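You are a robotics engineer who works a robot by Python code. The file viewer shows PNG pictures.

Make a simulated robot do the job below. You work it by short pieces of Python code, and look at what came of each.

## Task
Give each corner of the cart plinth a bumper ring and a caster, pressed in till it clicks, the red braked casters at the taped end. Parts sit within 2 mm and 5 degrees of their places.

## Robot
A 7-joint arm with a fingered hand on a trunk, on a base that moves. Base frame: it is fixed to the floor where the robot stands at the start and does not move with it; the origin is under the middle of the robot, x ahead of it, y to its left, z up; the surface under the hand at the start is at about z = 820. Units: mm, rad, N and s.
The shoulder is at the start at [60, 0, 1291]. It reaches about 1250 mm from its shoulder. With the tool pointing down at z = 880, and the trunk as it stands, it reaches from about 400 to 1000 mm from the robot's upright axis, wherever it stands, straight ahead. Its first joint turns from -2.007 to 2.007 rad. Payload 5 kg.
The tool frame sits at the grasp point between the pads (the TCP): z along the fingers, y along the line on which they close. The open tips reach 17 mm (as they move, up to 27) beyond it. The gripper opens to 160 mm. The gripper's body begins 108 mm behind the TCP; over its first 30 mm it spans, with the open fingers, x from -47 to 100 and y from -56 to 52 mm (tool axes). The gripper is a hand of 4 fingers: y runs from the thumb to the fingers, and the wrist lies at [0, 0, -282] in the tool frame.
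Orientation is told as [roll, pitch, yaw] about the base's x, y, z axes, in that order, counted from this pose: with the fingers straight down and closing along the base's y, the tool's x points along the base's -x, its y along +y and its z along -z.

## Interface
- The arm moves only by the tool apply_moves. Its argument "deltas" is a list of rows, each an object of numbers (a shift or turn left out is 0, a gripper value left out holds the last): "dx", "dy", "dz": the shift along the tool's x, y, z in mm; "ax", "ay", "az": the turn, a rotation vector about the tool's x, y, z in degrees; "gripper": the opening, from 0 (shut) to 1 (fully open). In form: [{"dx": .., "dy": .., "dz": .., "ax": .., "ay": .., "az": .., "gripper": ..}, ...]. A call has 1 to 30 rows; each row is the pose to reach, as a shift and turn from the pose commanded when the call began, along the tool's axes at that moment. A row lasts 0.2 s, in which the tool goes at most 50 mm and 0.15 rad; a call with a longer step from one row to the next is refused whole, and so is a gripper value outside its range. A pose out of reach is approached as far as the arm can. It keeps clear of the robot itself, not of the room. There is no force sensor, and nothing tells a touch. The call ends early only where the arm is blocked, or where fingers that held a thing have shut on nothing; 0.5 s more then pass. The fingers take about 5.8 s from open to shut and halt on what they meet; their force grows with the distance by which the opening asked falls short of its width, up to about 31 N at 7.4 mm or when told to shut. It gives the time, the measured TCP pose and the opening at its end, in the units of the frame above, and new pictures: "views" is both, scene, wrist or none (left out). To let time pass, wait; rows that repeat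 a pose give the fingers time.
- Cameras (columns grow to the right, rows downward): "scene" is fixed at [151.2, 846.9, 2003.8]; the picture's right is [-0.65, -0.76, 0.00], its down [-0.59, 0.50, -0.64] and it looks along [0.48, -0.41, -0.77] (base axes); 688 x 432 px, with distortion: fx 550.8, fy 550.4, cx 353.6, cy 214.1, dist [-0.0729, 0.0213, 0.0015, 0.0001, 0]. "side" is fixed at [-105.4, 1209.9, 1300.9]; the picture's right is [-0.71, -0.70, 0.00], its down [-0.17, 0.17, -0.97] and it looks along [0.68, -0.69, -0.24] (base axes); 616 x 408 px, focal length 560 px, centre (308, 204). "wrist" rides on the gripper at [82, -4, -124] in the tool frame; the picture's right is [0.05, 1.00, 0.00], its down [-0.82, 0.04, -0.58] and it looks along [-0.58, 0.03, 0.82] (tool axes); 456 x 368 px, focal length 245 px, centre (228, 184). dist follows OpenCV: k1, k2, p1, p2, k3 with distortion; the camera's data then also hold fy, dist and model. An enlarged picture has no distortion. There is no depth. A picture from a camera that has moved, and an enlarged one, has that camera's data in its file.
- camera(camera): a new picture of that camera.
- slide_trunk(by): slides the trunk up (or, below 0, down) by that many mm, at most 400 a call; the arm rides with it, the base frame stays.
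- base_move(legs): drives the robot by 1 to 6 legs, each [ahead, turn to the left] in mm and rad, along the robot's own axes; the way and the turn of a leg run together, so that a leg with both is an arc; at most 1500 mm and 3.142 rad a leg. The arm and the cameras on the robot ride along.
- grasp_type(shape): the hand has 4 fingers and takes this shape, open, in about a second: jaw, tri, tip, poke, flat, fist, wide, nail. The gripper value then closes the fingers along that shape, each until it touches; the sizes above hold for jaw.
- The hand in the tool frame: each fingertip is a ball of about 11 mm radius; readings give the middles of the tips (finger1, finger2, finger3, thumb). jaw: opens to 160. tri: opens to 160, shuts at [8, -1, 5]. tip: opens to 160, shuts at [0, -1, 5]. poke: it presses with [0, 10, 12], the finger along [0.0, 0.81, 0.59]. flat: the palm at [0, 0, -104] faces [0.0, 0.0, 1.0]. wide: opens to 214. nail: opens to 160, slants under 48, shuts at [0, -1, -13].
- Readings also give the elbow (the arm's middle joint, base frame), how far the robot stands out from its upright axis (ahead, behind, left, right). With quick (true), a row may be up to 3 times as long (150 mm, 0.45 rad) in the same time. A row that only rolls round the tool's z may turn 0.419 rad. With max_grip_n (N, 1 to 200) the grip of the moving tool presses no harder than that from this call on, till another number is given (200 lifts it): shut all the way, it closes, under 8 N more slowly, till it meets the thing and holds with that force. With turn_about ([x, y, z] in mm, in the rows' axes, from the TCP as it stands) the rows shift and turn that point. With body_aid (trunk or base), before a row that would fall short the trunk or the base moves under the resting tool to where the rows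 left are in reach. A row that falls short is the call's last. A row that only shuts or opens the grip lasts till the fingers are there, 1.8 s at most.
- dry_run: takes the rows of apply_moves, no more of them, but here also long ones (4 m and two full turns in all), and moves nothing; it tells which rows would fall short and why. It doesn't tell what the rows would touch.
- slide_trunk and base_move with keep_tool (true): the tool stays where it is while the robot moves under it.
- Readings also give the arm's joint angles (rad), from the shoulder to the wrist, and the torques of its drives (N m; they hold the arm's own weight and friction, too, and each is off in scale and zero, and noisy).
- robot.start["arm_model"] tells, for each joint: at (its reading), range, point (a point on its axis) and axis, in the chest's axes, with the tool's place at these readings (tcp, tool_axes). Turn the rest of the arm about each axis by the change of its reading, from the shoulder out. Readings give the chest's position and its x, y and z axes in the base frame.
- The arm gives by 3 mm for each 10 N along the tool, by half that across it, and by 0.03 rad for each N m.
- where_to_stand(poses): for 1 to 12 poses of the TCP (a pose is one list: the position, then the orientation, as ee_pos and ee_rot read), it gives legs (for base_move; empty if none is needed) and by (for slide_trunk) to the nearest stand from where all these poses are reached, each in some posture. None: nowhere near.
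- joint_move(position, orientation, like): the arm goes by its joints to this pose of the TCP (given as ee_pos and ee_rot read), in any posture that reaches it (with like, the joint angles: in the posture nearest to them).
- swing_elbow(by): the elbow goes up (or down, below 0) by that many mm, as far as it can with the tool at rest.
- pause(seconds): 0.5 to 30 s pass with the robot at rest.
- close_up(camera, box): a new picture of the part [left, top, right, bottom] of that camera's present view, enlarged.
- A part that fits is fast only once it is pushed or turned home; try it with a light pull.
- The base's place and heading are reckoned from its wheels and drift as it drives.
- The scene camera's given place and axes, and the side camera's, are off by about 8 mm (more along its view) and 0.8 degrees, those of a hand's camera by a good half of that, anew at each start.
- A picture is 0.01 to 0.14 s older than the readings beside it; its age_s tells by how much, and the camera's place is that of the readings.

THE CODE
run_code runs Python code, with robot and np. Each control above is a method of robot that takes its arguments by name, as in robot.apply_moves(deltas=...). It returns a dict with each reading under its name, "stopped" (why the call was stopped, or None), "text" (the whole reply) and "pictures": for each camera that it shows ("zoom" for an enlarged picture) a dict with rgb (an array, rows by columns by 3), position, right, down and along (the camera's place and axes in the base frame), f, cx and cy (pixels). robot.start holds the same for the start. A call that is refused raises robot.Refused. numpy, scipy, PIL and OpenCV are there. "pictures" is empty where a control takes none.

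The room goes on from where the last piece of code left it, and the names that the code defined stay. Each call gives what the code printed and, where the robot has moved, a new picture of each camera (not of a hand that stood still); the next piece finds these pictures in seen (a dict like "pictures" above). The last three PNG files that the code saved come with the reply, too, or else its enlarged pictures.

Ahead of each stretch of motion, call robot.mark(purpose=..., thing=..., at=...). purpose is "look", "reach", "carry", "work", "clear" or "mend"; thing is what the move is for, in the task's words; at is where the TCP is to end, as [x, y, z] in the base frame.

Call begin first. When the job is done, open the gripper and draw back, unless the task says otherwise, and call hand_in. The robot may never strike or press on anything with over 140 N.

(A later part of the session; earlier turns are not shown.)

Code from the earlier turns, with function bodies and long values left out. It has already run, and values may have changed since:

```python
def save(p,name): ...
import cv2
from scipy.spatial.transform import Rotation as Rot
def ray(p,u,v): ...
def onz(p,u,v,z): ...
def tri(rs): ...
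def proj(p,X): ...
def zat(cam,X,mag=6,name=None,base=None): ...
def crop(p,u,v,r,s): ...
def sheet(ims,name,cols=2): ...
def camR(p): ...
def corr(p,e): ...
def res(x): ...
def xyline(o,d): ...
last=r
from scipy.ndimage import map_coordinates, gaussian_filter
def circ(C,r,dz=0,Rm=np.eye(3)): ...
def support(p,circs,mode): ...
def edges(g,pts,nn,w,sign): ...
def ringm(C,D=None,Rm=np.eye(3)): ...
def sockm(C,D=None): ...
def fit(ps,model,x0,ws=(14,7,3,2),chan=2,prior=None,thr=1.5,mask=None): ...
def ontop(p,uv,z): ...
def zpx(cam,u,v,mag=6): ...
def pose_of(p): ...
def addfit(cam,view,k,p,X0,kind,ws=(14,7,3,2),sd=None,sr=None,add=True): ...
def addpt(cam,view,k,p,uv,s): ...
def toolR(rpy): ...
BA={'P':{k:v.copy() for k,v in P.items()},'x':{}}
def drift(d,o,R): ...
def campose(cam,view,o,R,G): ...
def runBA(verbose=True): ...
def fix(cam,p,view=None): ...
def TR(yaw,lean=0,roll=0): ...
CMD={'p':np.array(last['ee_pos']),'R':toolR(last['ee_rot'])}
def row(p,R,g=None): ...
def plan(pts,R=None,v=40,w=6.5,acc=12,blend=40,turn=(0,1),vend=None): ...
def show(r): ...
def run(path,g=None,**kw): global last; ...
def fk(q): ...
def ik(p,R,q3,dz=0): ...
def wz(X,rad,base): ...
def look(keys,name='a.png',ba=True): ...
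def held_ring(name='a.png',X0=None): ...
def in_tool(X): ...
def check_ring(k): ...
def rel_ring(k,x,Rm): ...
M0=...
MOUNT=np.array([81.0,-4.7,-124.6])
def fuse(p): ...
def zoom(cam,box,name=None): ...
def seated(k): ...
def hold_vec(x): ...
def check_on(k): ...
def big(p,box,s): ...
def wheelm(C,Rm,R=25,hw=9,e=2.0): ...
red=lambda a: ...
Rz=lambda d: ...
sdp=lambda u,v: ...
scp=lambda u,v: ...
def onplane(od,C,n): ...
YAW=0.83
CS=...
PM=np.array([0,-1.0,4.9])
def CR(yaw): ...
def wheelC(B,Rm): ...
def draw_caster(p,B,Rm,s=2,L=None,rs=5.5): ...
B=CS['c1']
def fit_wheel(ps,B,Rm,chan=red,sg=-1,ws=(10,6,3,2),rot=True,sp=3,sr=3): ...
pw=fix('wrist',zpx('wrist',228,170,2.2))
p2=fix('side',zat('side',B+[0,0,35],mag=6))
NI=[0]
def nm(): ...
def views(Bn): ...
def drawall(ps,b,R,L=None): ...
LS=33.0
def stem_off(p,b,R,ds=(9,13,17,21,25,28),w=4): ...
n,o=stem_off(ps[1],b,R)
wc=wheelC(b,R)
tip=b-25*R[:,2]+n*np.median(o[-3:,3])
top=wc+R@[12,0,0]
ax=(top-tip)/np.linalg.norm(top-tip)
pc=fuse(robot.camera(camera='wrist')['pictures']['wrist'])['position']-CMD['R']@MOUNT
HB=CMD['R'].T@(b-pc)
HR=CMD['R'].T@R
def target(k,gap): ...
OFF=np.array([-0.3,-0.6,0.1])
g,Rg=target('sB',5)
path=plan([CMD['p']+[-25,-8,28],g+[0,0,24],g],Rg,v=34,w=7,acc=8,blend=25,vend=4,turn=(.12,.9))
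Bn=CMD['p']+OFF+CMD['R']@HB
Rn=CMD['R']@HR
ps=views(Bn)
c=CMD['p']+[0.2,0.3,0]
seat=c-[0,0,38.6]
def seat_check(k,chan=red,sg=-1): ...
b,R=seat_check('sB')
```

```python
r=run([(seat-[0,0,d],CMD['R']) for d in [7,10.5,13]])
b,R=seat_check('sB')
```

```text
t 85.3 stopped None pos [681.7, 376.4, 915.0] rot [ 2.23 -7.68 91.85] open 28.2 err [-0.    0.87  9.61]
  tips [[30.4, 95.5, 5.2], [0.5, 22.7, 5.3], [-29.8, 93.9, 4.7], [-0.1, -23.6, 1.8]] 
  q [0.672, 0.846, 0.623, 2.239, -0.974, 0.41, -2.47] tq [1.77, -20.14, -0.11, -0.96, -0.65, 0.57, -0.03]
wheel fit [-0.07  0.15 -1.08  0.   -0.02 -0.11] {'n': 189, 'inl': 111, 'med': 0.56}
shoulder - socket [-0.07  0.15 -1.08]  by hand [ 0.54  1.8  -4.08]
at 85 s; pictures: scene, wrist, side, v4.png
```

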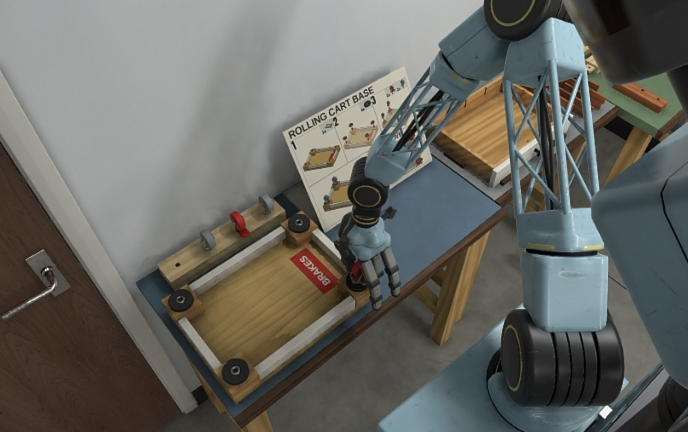

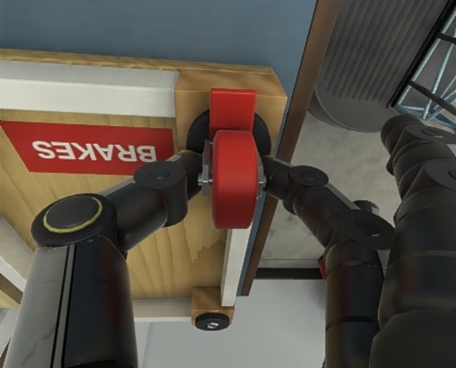

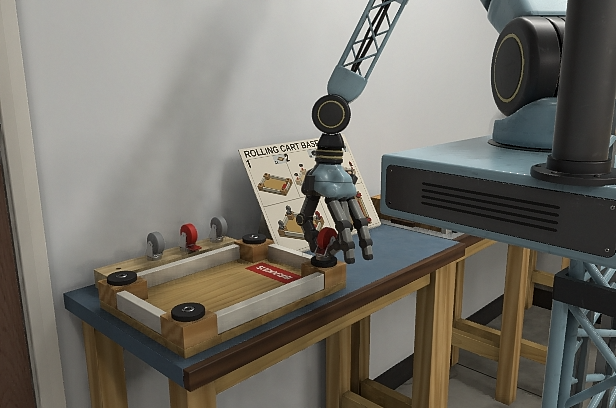

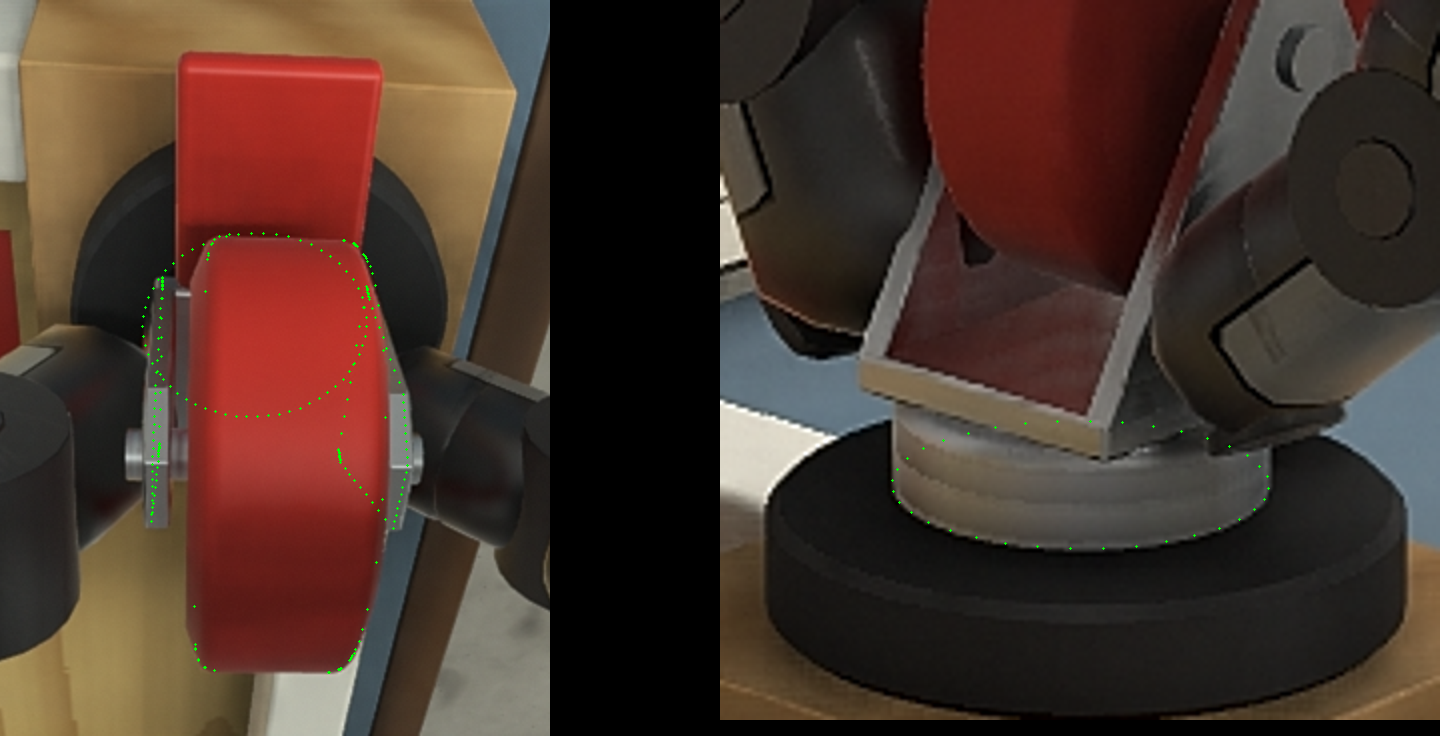

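```python
r=run([(seat-[0,0,d],CMD['R']) for d in [6,0.5,-3.3]])
b,R=seat_check('sB')
```

```text
t 86.2 stopped None pos [681.8, 375.3, 917.5] rot [ 2.46 -7.56 91.79] open 26.8 err [ 0.1  -0.23 -4.19]
  tips [[30.4, 95.5, 5.2], [0.5, 22.1, 5.8], [-29.8, 93.9, 4.7], [-0.2, -24.1, 3.0]] 
  q [0.679, 0.841, 0.634, 2.241, -0.963, 0.421, -2.477] tq [1.99, -38.57, 8.86, -5.64, -0.11, -0.03, 0.07]
wheel fit [ 0.99 -0.03 -0.9   0.   -0.08 -0.13] {'n': 192, 'inl': 115, 'med': 0.65}
shoulder - socket [ 0.99 -0.03 -0.9 ]  by hand [ 0.53  0.64 -1.59]
at 86 s; pictures: scene, wrist, side, v5.png
```

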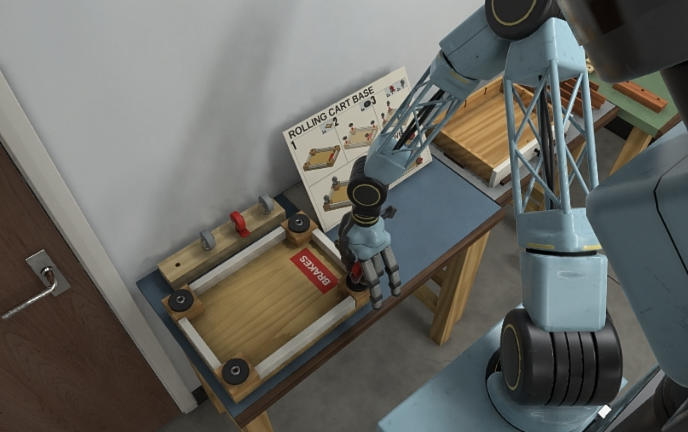

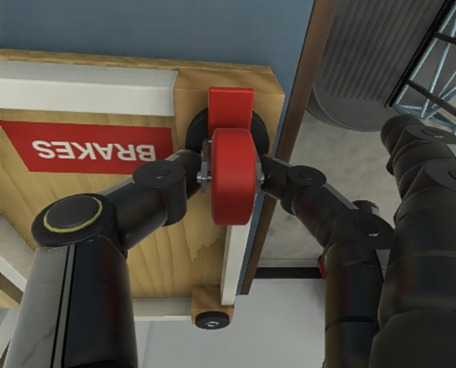

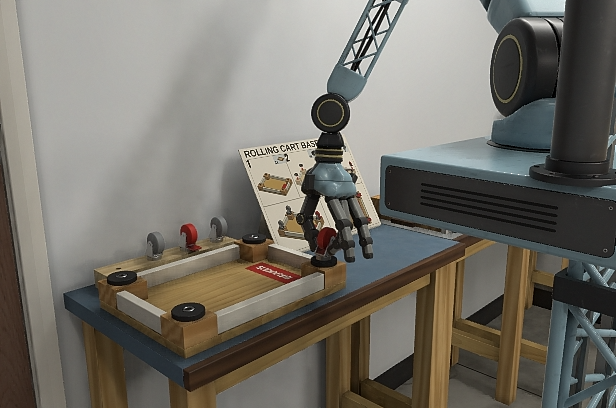

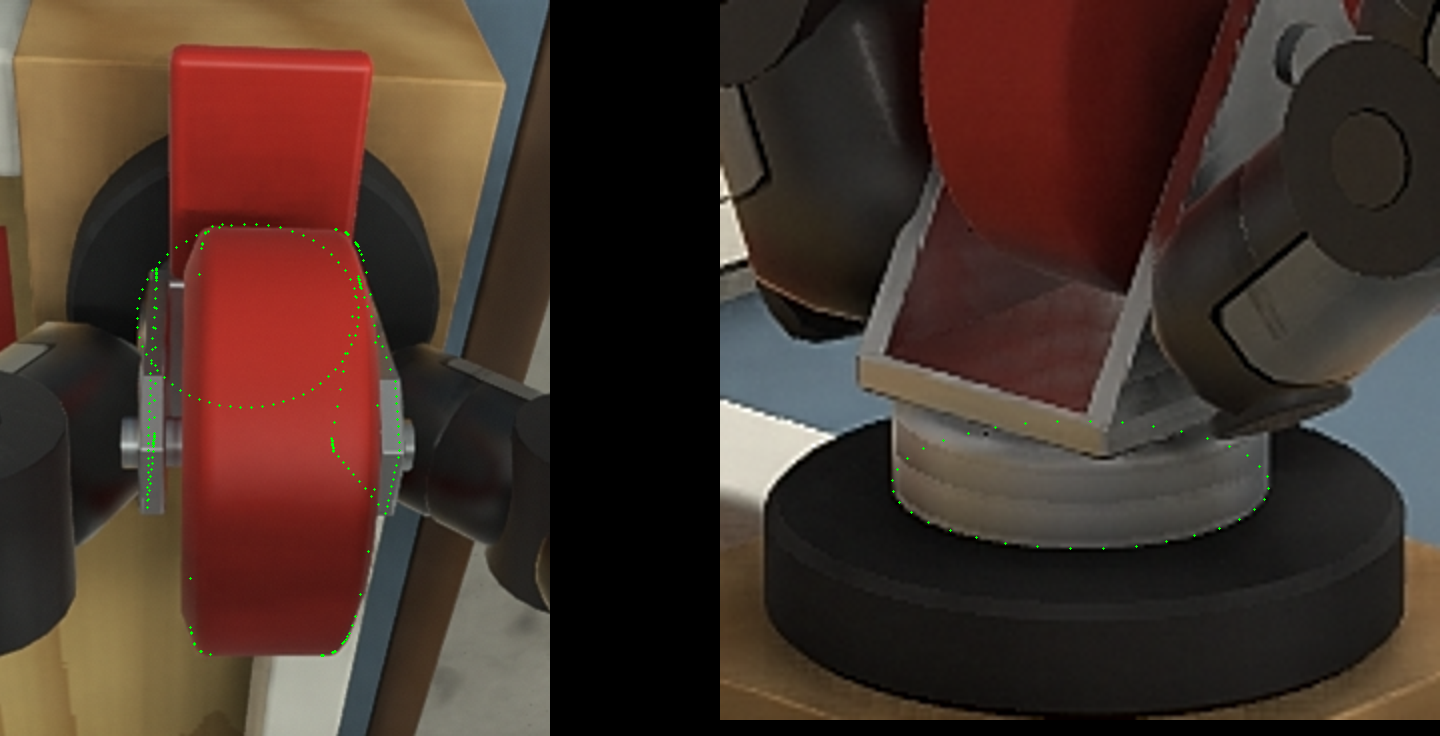

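```python
def hand_pts(op=50):
    o=op/2; pts=[]
    for xx in (-30,30):
        for y,z,r_ in [(125,-15,13),(95,5,13),(100,-35,17),(70,-68,18)]: pts.append((xx,y,z,r_))
    pts+=[(0,o+11,6,15),(0,o+26,-17,17),(0,o+35,-55,18),(0,-o-12,4,16),(0,-o-27,-18,19),(0,-o-44,-53,21)]
    for xx in (-38,38):
        for y in (-45,45): pts+=[(xx,y,-115,13),(xx,y,-160,13)]
    pts+=[(85,-4,-128,24),(0,0,-282,60)]
    return np.array(pts,float)
def clearance(path,op=50,casters=()):
    H=hand_pts(op); w=[];sh=[];cs=[]
    for p,R in path:
        X=p+H[:,:3]@R.T; w.append((1074+(780-X[:,1])*0.0145-X[:,0]-H[:,3]).min())
        a=np.array([884,820.]);d=np.array([1031,1087.])-a; t=np.clip((X[:,[0,2]]-a)@d/(d@d),0,1); e=np.linalg.norm(X[:,[0,2]]-a-t[:,None]*d,axis=1)
        sh.append((np.hypot(e,np.maximum(X[:,1]-323,0))-H[:,3]).min())
        for C,Rm in casters:
            Y=(X-wheelC(C,Rm))@Rm; cs.append((np.hypot(np.maximum(np.hypot(Y[:,0],Y[:,2])-25,0),np.maximum(abs(Y[:,1])-9,0))-H[:,3]).min())
    print('clear: wall %.0f sheet %.0f casters %.0f'%(min(w),min(sh),min(cs) if cs else 999)); return min(w),min(sh),min(cs) if cs else 999
done=[(BA['P']['sB'],Rz(90+YAW))]
c=seat-[0,0,0.8]
r=run([(c,CMD['R']),(c,CMD['R'])],g=[None,50])
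B=CS['c2']; OFF=np.array([0.1,-0.3,0.1])
Rg=CR(YAW); g=B+[-0.9,0,24.8]-Rg@PM-OFF
robot.mark(purpose='reach',thing='grey caster',at=[float(v) for v in g.round()])
path=plan([CMD['p']+[0,0,88],g+[0,0,90],g],Rg,v=36,w=7.5,acc=10,blend=28,vend=3,turn=(.14,.74)); print(len(path),g)
cl=clearance(path,casters=done+[(CS[k],Rz(YAW)) for k in ['c2','c3','c4']])
assert min(cl)>3 and last['opening']>42
r=run(path)
grey=lambda a:a.mean(-1)
pw=fix('wrist',zpx('wrist',228,170,2.2)); p2=fix('side',zat('side',B+[0,0,35],mag=6))
sheet([draw_caster(pw,B,Rz(YAW)),draw_caster(p2,B,Rz(YAW))[100:750,200:1000]],nm())
```

```text
t 88.1 stopped None pos [682.6, 375.6, 917.3] rot [ 2.23 -7.68 91.73] open 51.7 err [ 0.9   0.07 -0.29]
  tips [[30.4, 123.9, -14.2], [0.5, 36.3, 5.8], [-30.2, 123.1, -14.3], [-1.0, -38.4, 5.0]] 
  q [0.677, 0.841, 0.632, 2.241, -0.967, 0.417, -2.473] tq [-0.15, -32.32, 7.56, -3.39, 0.02, 0.07, 0.0]
26 [1016.61  592.79  890.59]
clear: wall 17 sheet 124 casters -4
Traceback (most recent call last):
  File "code43", line 28, in <module>
    assert min(cl)>3 and last['opening']>42
           ^^^^^^^^^^^^^^^^^^^^^^^^^^^^^^^^
AssertionError
at 88 s; pictures: scene, wrist, side
```

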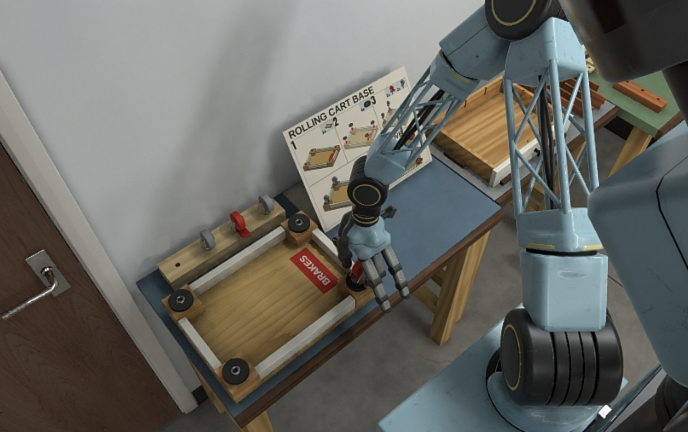

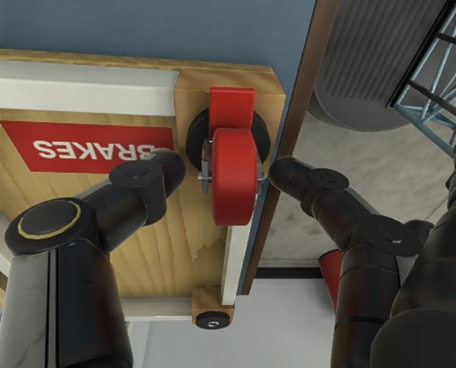

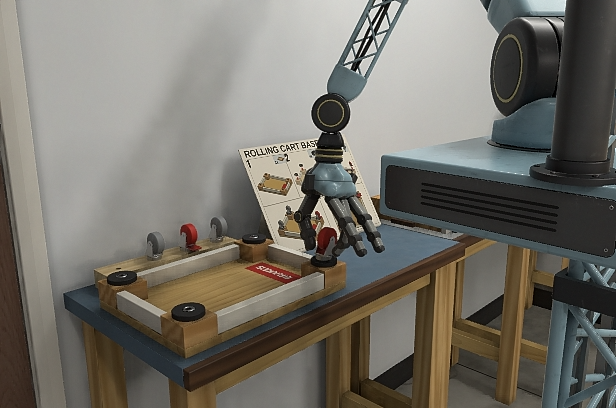

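```python
allc=done+[(CS[k],Rz(YAW)) for k in ['c2','c3','c4']]
for cc in allc: clearance(path,casters=[cc])
path=plan([CMD['p']+[0,0,95],g+[0,0,108],g],Rg,v=38,w=7.5,acc=10,blend=26,vend=3,turn=(.14,.72)); print(len(path),g)
cl=clearance(path,casters=allc)
assert min(cl)>3
r=run(path)
pw=fix('wrist',zpx('wrist',228,170,2.2)); p2=fix('side',zat('side',B+[0,0,35],mag=6))
sheet([draw_caster(pw,B,Rz(YAW)),draw_caster(p2,B,Rz(YAW))[100:750,200:1000]],nm())
```

```text
clear: wall 17 sheet 124 casters 12
clear: wall 17 sheet 124 casters 11
clear: wall 17 sheet 124 casters -4
clear: wall 17 sheet 124 casters 81
27 [1016.61  592.79  890.59]
clear: wall 17 sheet 128 casters -4
Traceback (most recent call last):
  File "code44", line 6, in <module>
    assert min(cl)>3
           ^^^^^^^^^
AssertionError
at 88 s; pictures: none, as the robot has not moved
```

```python
Rt=toolR(last['ee_rot']); q=fix('wrist',zpx('wrist',50,235,3)); save(q,nm())
qq=fix('wrist',fuse(seen['wrist']))
for uv in [(49,217),(7,235),(95,220)]:
    o,d=ray(qq,*uv); o=Rt.T@(o-last['ee_pos']); d=Rt.T@d; print(o+d*(14-o[0])/d[0])
_hp=hand_pts
def hand_pts(op=50):
    H=_hp(op); H[13,3]=15.5; return H
path=plan([CMD['p']+[0,0,88],g+[0,0,92],g],Rg,v=38,w=7.5,acc=10,blend=28,vend=3,turn=(.14,.74)); print(len(path),g)
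cl=clearance(path,op=42,casters=allc)
assert min(cl)>2.5
r=run(path,g=[None]*5+[42]*(len(path)-5))
pw=fix('wrist',zpx('wrist',228,170,2.2)); p2=fix('side',zat('side',B+[0,-20,35],mag=6))
sheet([draw_caster(pw,B,Rz(YAW)),draw_caster(p2,B,Rz(YAW))[50:750,200:1150]],nm())
```

```text
[ 14.   -68.8  -53.35]
[ 14.   -77.46 -62.78]
[ 14.   -51.42 -54.13]
26 [1016.61  592.79  890.59]
clear: wall 17 sheet 133 casters 4
t 93.6 stopped None pos [1015.0, 591.2, 891.1] rot [ 2.46 -7.73  0.8 ] open 41.9 err [-1.61 -1.59  0.51]
  tips [[30.2, 122.3, -13.1], [0.1, 31.4, 6.4], [-30.0, 123.5, -13.1], [0.0, -33.3, 4.4]] 
  q [-0.065, 1.082, 0.281, 1.395, -0.417, 0.576, -1.094] tq [0.49, -47.34, 3.81, -11.86, -0.15, -0.29, -0.23]
at 94 s; pictures: scene, wrist, side, v6.png, v7.png
```

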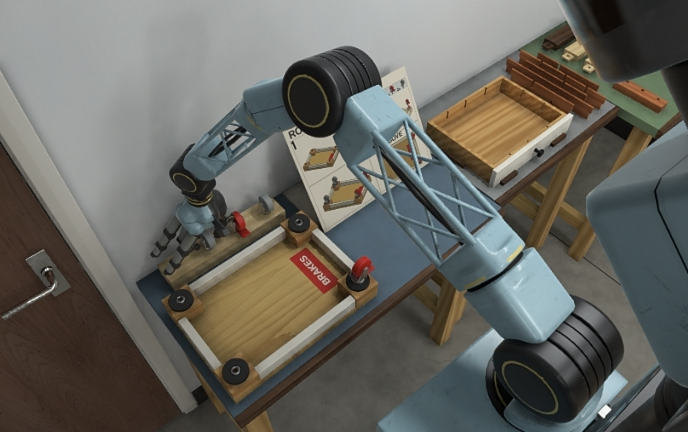

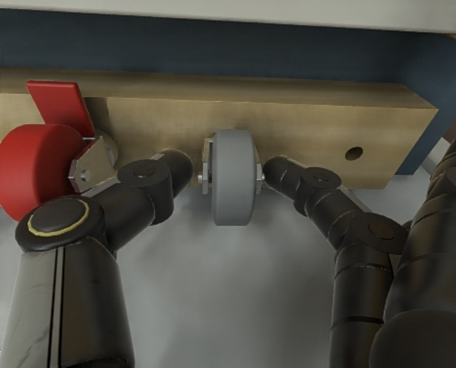

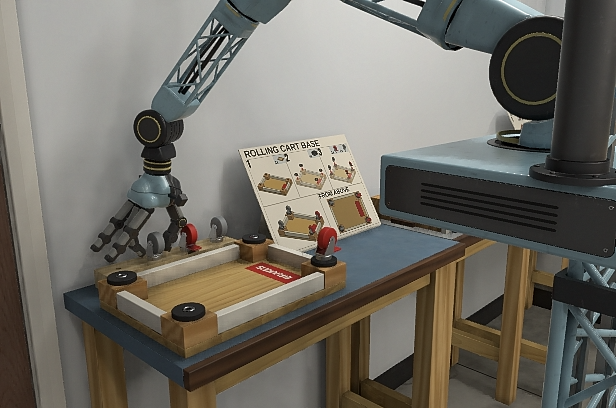

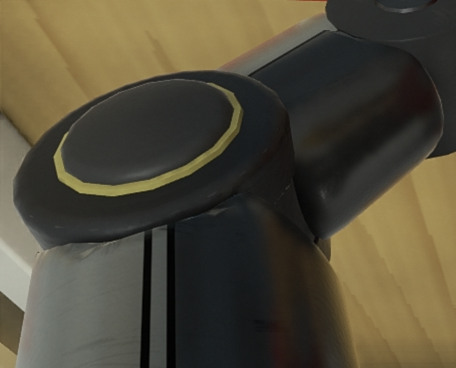

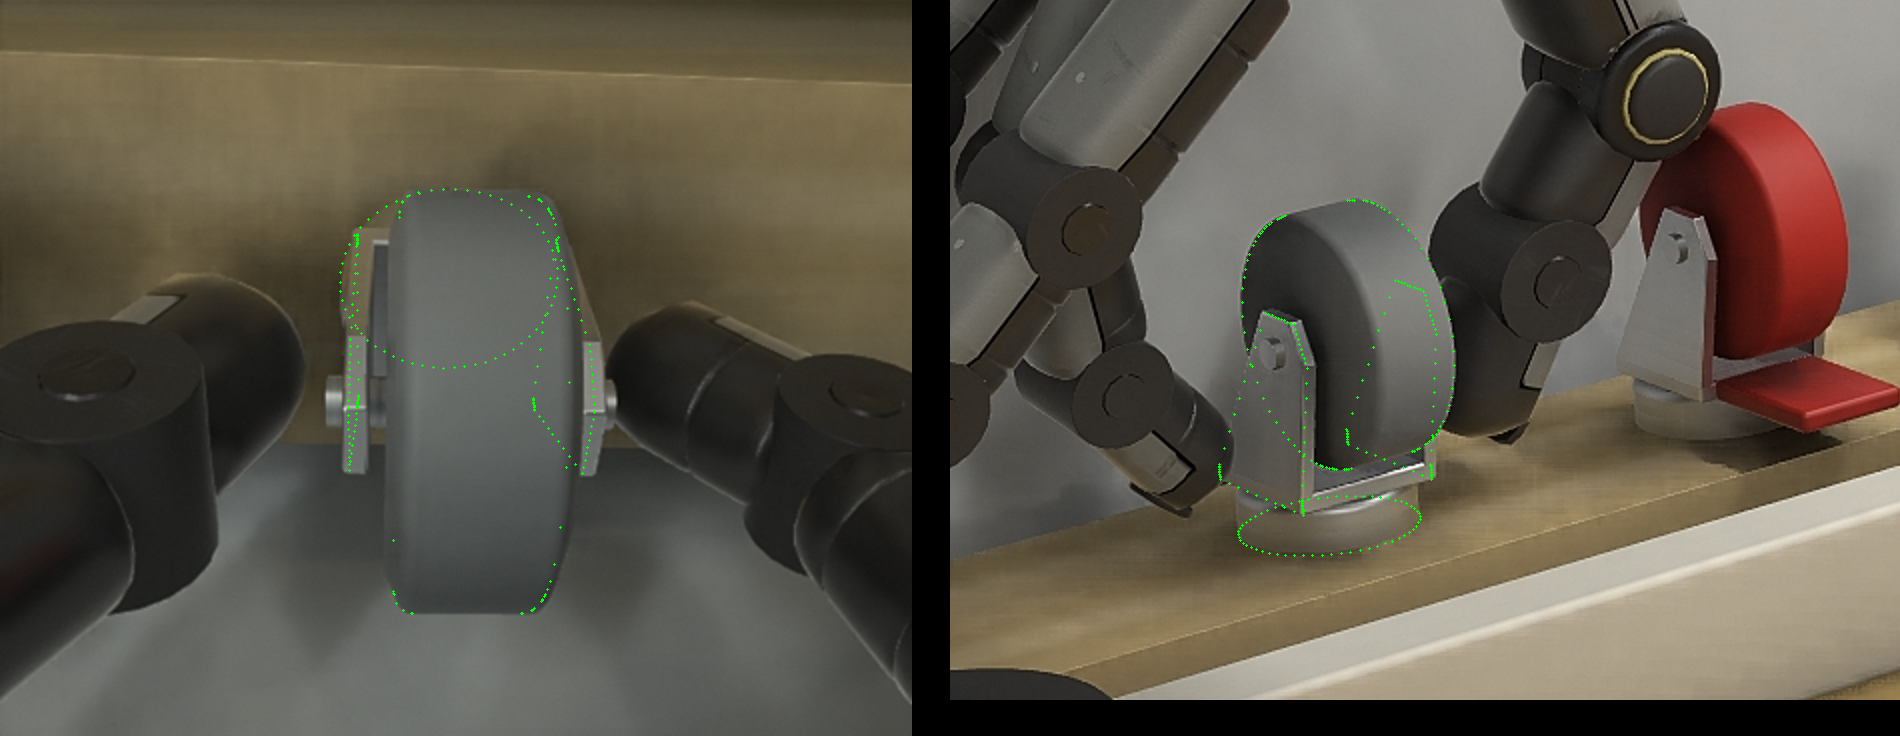

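```python
r=run([(CMD['p'],CMD['R'])],g=0)
pw=fix('wrist',zpx('wrist',228,170,2.2)); p2=fix('side',zat('side',B+[0,-20,35],mag=6))
b,R=fit_wheel([pw,p2],B,Rz(YAW),chan=2,sg=0,ws=(3,2),sr=1)
sheet([draw_caster(pw,B,Rz(YAW)),draw_caster(p2,B,Rz(YAW))[50:750,200:1150]],nm())
```

```text
t 95.1 stopped None pos [1017.0, 592.7, 890.6] rot [ 2.46 -7.73  0.8 ] open 25.9 err [ 0.39 -0.09  0.01]
  tips [[30.6, 107.0, -1.1], [0.2, 22.3, 6.2], [-29.8, 110.0, -3.4], [-0.2, -23.1, 3.0]] 
  q [-0.065, 1.082, 0.281, 1.396, -0.419, 0.574, -1.094] tq [1.1, -49.32, 4.8, -12.21, -0.14, -0.27, -0.05]
wheel fit [-0.59  0.26  0.67 -0.16 -0.03  0.44] {'n': 123, 'inl': 91, 'med': 0.29}
at 95 s; pictures: scene, wrist, side, v8.png
```

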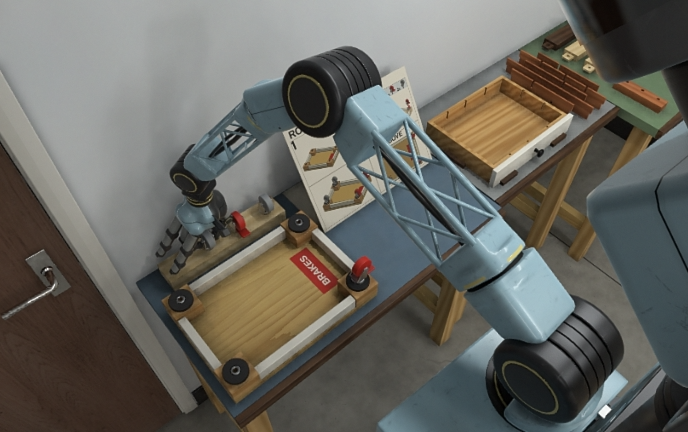

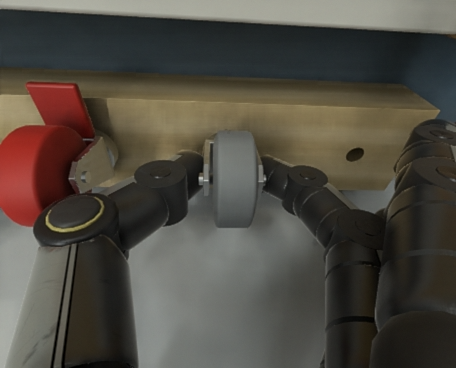

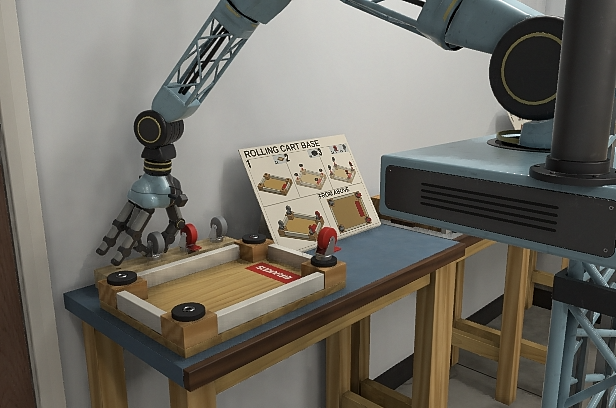

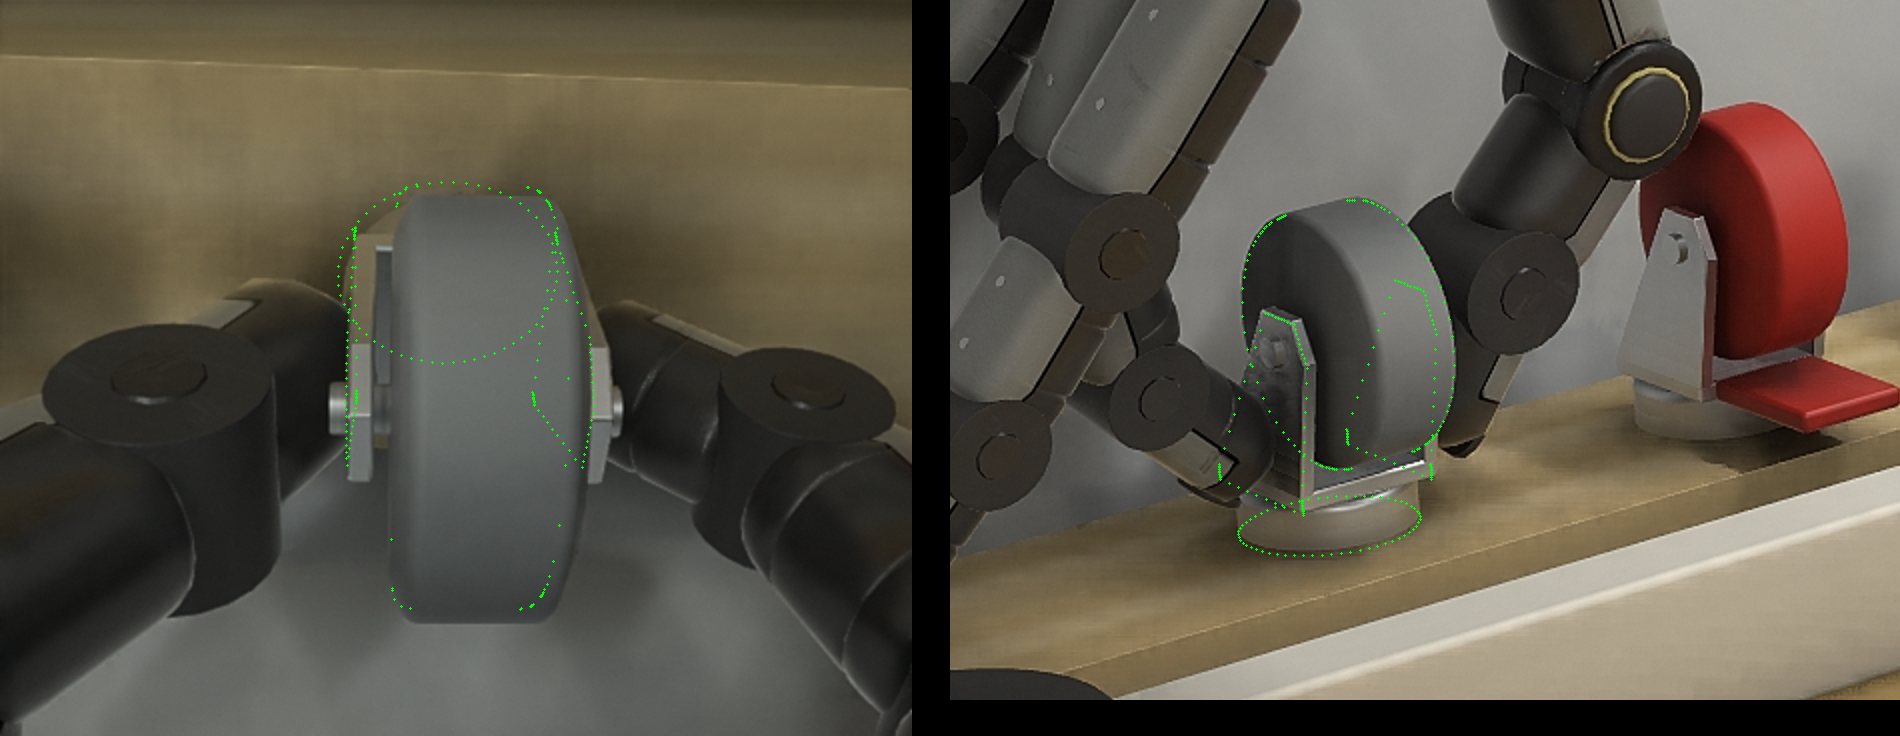

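```python
HB1,HR1=HB.copy(),HR.copy()
MR=Rot.from_rotvec(np.radians([-0.05,0.03,-0.18])).as_matrix()@M0
def in_hand(chan,sg):
    p=zpx('wrist',228,170,2.2); p['position']=CMD['p']+CMD['R']@MOUNT; p['right'],p['down'],p['along']=(CMD['R']@MR).T; p=fix('wrist',p)
    b,R=fit_wheel([p],CMD['p']+CMD['R']@HB1,CMD['R']@HR1,chan=chan,sg=sg,ws=(7,4,3,2),sr=0.4,sp=1.5)
    hb,hr=CMD['R'].T@(b-CMD['p']),CMD['R'].T@R; print('in hand',hb); return hb,hr,draw_caster(p,b,R)
HB,HR,im=in_hand(2,0); sheet([im],nm(),1)
assert np.linalg.norm(HB-HB1)<3
OFF=np.array([-0.6,-0.4,0.3])
g,Rg=target('sC',6)
robot.mark(purpose='carry',thing='grey caster',at=[float(v) for v in (g-[0,0,39]).round()])
path=plan([CMD['p']+[0,0,84],g+[0,0,22],g],Rg,v=34,w=7,acc=5,blend=34,vend=4,turn=(.22,.92)); print(len(path),g)
cl=clearance(path,op=27,casters=done+[(CS[k],Rz(YAW)) for k in ['c3','c4']]); assert min(cl)>3
r=run(path)
Bn=CMD['p']+OFF+CMD['R']@HB; Rn=CMD['R']@HR
ps=views(Bn); drawall(ps,Bn,Rn,LS-3)
n,o=stem_off(ps[1],Bn,Rn)
```

```text
wheel fit [-0.16  0.58  1.9  -0.57  0.02  0.57] {'n': 90, 'inl': 81, 'med': 0.25}
in hand [ 2.54 -1.21 26.84]
25 [677.46 724.77 955.88]
clear: wall 17 sheet 196 casters 12
t 100.6 stopped None pos [677.2, 724.3, 955.6] rot [ 2.92 -7.73 91.04] open 25.9 err [-0.26 -0.47 -0.28]
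  tips [[30.1, 102.8, 2.9], [0.2, 22.3, 6.2], [-30.0, 106.0, 0.2], [-0.2, -23.1, 3.0]] 
  q [0.017, 0.824, 0.686, 2.101, -0.824, 0.469, -1.941] tq [0.56, -34.73, 7.88, -5.21, -0.06, -0.11, 0.04]
n [-0.53 -0.85  0.  ] [(9.0, -5.0, 6.0, 0.5), (13.0, -5.0, 5.95, 0.48), (17.0, -5.05, 5.9, 0.43), (21.0, -5.05, 5.9, 0.43), (25.0, -5.05, 5.9, 0.43), (28.0, -5.1, 5.85, 0.38)]
at 101 s; pictures: scene, wrist, side, v9.png, v10.png
```

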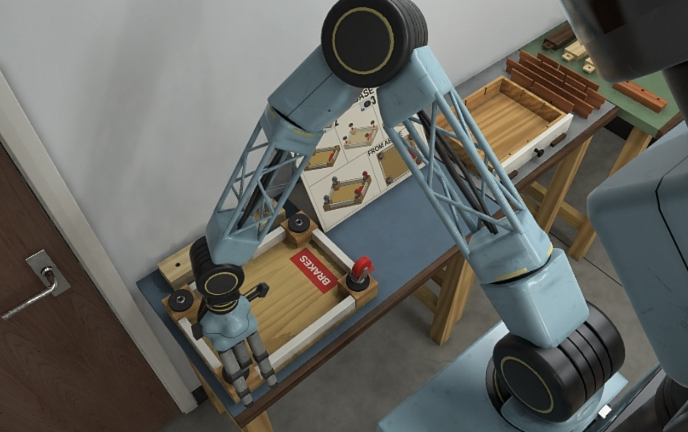

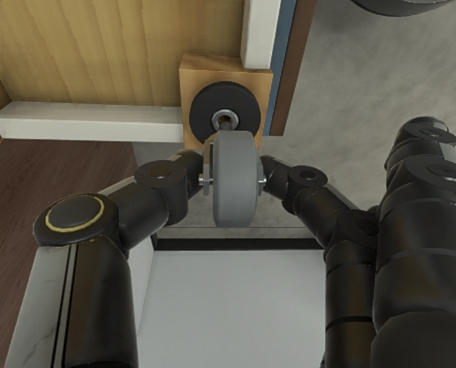

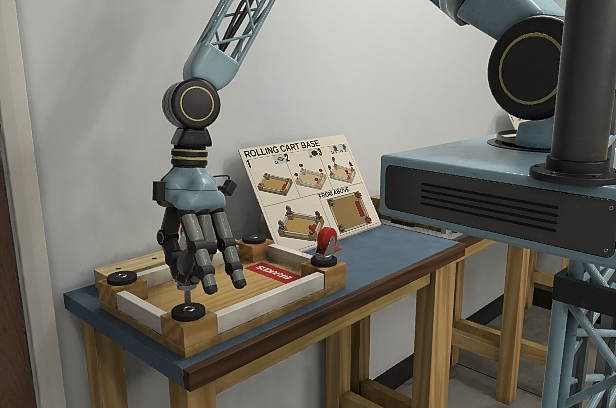

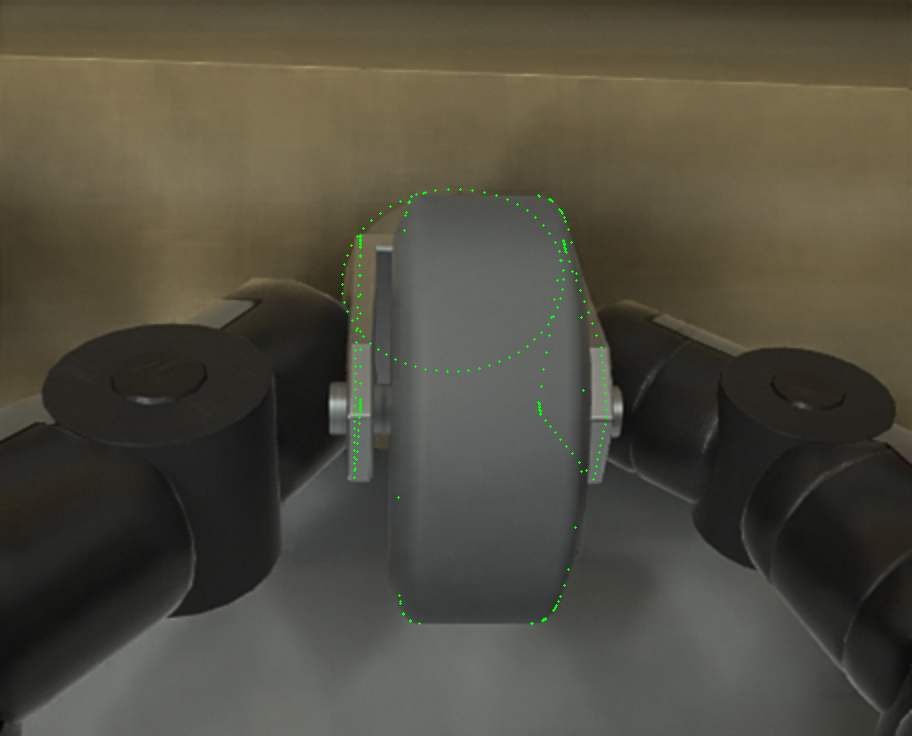

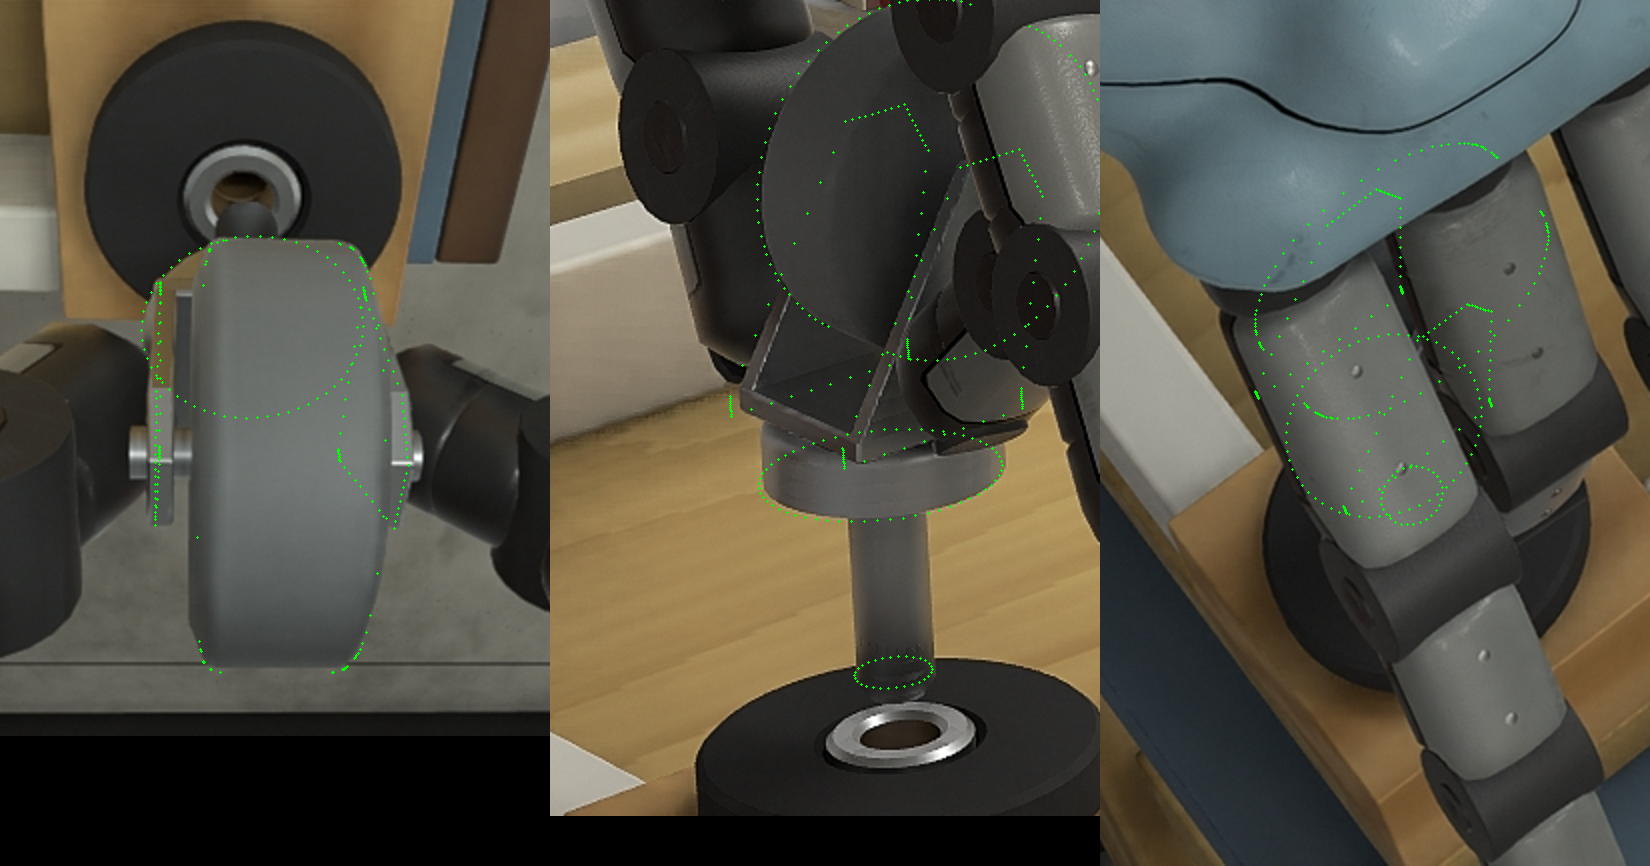

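```python
def press_in(k,corr,travel,thing):
    global seat
    c=CMD['p']+corr; seat=c-[0,0,travel]
    robot.mark(purpose='work',thing=thing,at=[float(v) for v in seat.round()])
    run([(c-[0,0,d],CMD['R']) for d in [2,5,8.5,13,19,26,32,37,travel+2.5,travel+7,travel+10.5,travel+13]])
    e=np.array(last['ee_pos'])-CMD['p']
    if last['stopped'] or e[2]>13: print('not seated?'); return
    run([(seat-[0,0,d],CMD['R']) for d in [6,0.5,-3.0]])
press_in('sC',[0.4,-0.2,0],39.3,'grey caster')
b,R=seat_check('sC',2,0)
```

```text
t 103.3 stopped None pos [678.0, 723.8, 913.7] rot [ 2.69 -7.96 91.16] open 27.7 err [ 0.14 -0.77 10.12]
  tips [[30.1, 102.8, 2.9], [0.2, 23.0, 4.6], [-30.0, 106.0, 0.2], [0.2, -22.0, 1.8]] 
  q [-0.044, 0.883, 0.602, 2.084, -0.888, 0.4, -1.895] tq [-1.22, -21.46, 1.4, 0.34, -0.26, 0.68, 0.07]
t 104.1 stopped None pos [677.8, 724.3, 916.4] rot [ 3.04 -7.73 91.16] open 26.7 err [-0.06 -0.27 -3.18]
  tips [[30.1, 102.8, 2.9], [0.0, 23.0, 5.6], [-30.0, 106.0, 0.2], [0.4, -22.1, 2.9]] 
  q [-0.037, 0.88, 0.611, 2.086, -0.88, 0.412, -1.901] tq [1.1, -39.88, 9.29, -5.55, 0.0, -0.24, 0.01]
wheel fit [ 0.47 -0.07 -0.52  0.   -0.1   0.1 ] {'n': 170, 'inl': 93, 'med': 0.6}
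shoulder - socket [ 0.47 -0.07 -0.52]  by hand [ 0.87 -0.03 -0.78]
at 104 s; pictures: scene, wrist, side, v11.png
```

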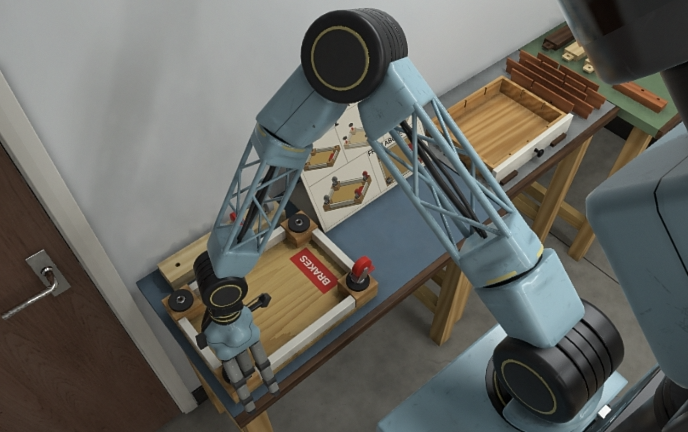

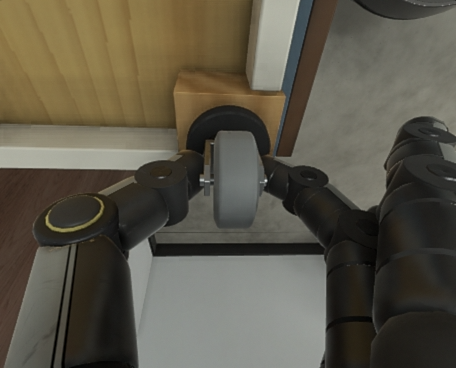

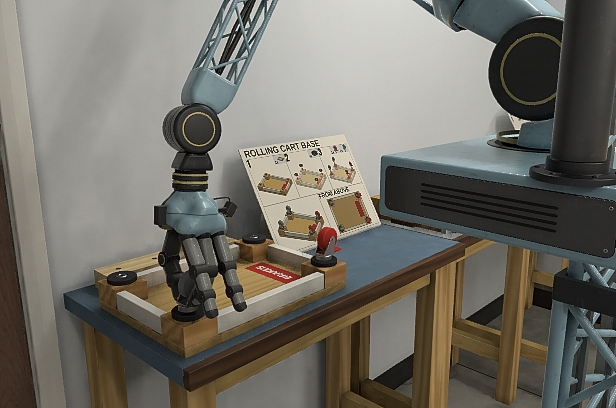

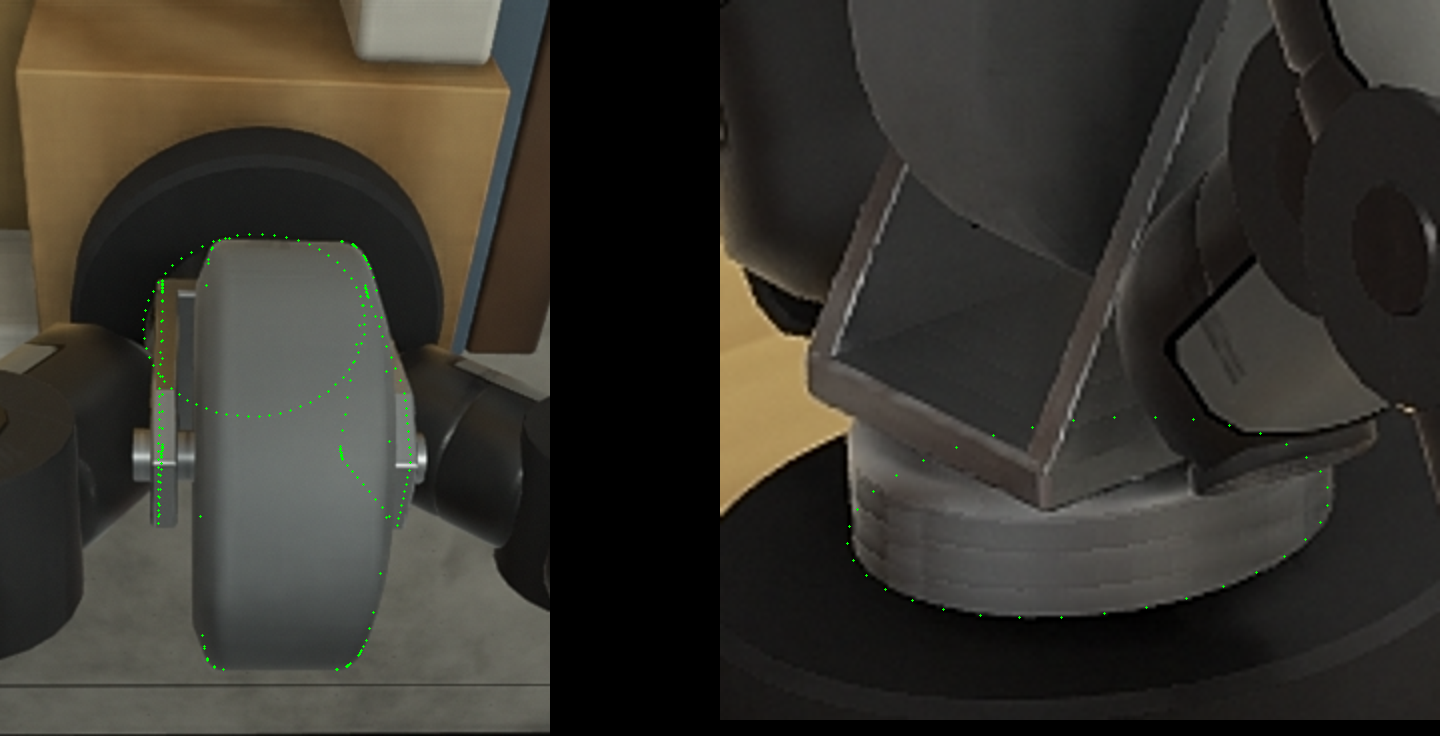

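```python
def next_caster(k,thing,rest,via=None,turn=(.14,.74)):
    global B,OFF,g,Rg
    B=CS[k]; OFF=np.array([-0.5,-0.7,0.0])
    c=seat-[0,0,0.3]
    run([(c,CMD['R']),(c,CMD['R'])],g=[None,42])
    Rg=CR(YAW); g=B+[-0.9,0,25.4]-Rg@PM-OFF
    robot.mark(purpose='reach',thing=thing,at=[float(v) for v in g.round()])
    path=plan([CMD['p']+[0,0,88],g+[0,0,via or 92],g],Rg,v=38,w=7.5,acc=10,blend=28,vend=3,turn=turn); print(len(path),g)
    cl=clearance(path,op=42,casters=done+[(CS[j],Rz(YAW)) for j in [k]+rest])
    assert min(cl)>2.5 and last['opening']>38
    run(path)
    pw=fix('wrist',zpx('wrist',228,170,2.2)); p2=fix('side',zat('side',B+[0,-20,35],mag=6))
    sheet([draw_caster(pw,B,Rz(YAW)),draw_caster(p2,B,Rz(YAW))[50:750,200:1150]],nm())
done.append((BA['P']['sC'],Rz(90+YAW)))
next_caster('c3','second red braked caster',['c4'])
```

```text
t 105.8 stopped None pos [678.1, 724.5, 915.9] rot [ 3.04 -7.73 91.16] open 43.8 err [ 0.24 -0.07 -0.38]
  tips [[29.9, 123.0, -13.0], [0.3, 32.4, 6.2], [-29.4, 124.4, -14.1], [0.1, -32.9, 4.1]] 
  q [-0.04, 0.88, 0.609, 2.084, -0.883, 0.408, -1.899] tq [0.65, -37.9, 8.18, -4.54, -0.13, 0.01, -0.11]
26 [1018.41  503.29  891.29]
clear: wall 16 sheet 101 casters 5
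t 111.4 stopped None pos [1019.4, 503.1, 890.3] rot [ 2.35 -7.91  0.52] open 43.8 err [ 0.99 -0.19 -0.99]
  tips [[29.7, 124.7, -15.7], [0.3, 32.4, 6.2], [-30.4, 123.5, -15.3], [-0.1, -34.0, 2.8]] 
  q [0.054, 1.065, 0.284, 1.438, -0.415, 0.55, -1.199] tq [1.33, -47.27, 5.45, -11.28, -0.21, -0.06, -0.2]
at 111 s; pictures: scene, wrist, side, v12.png
```

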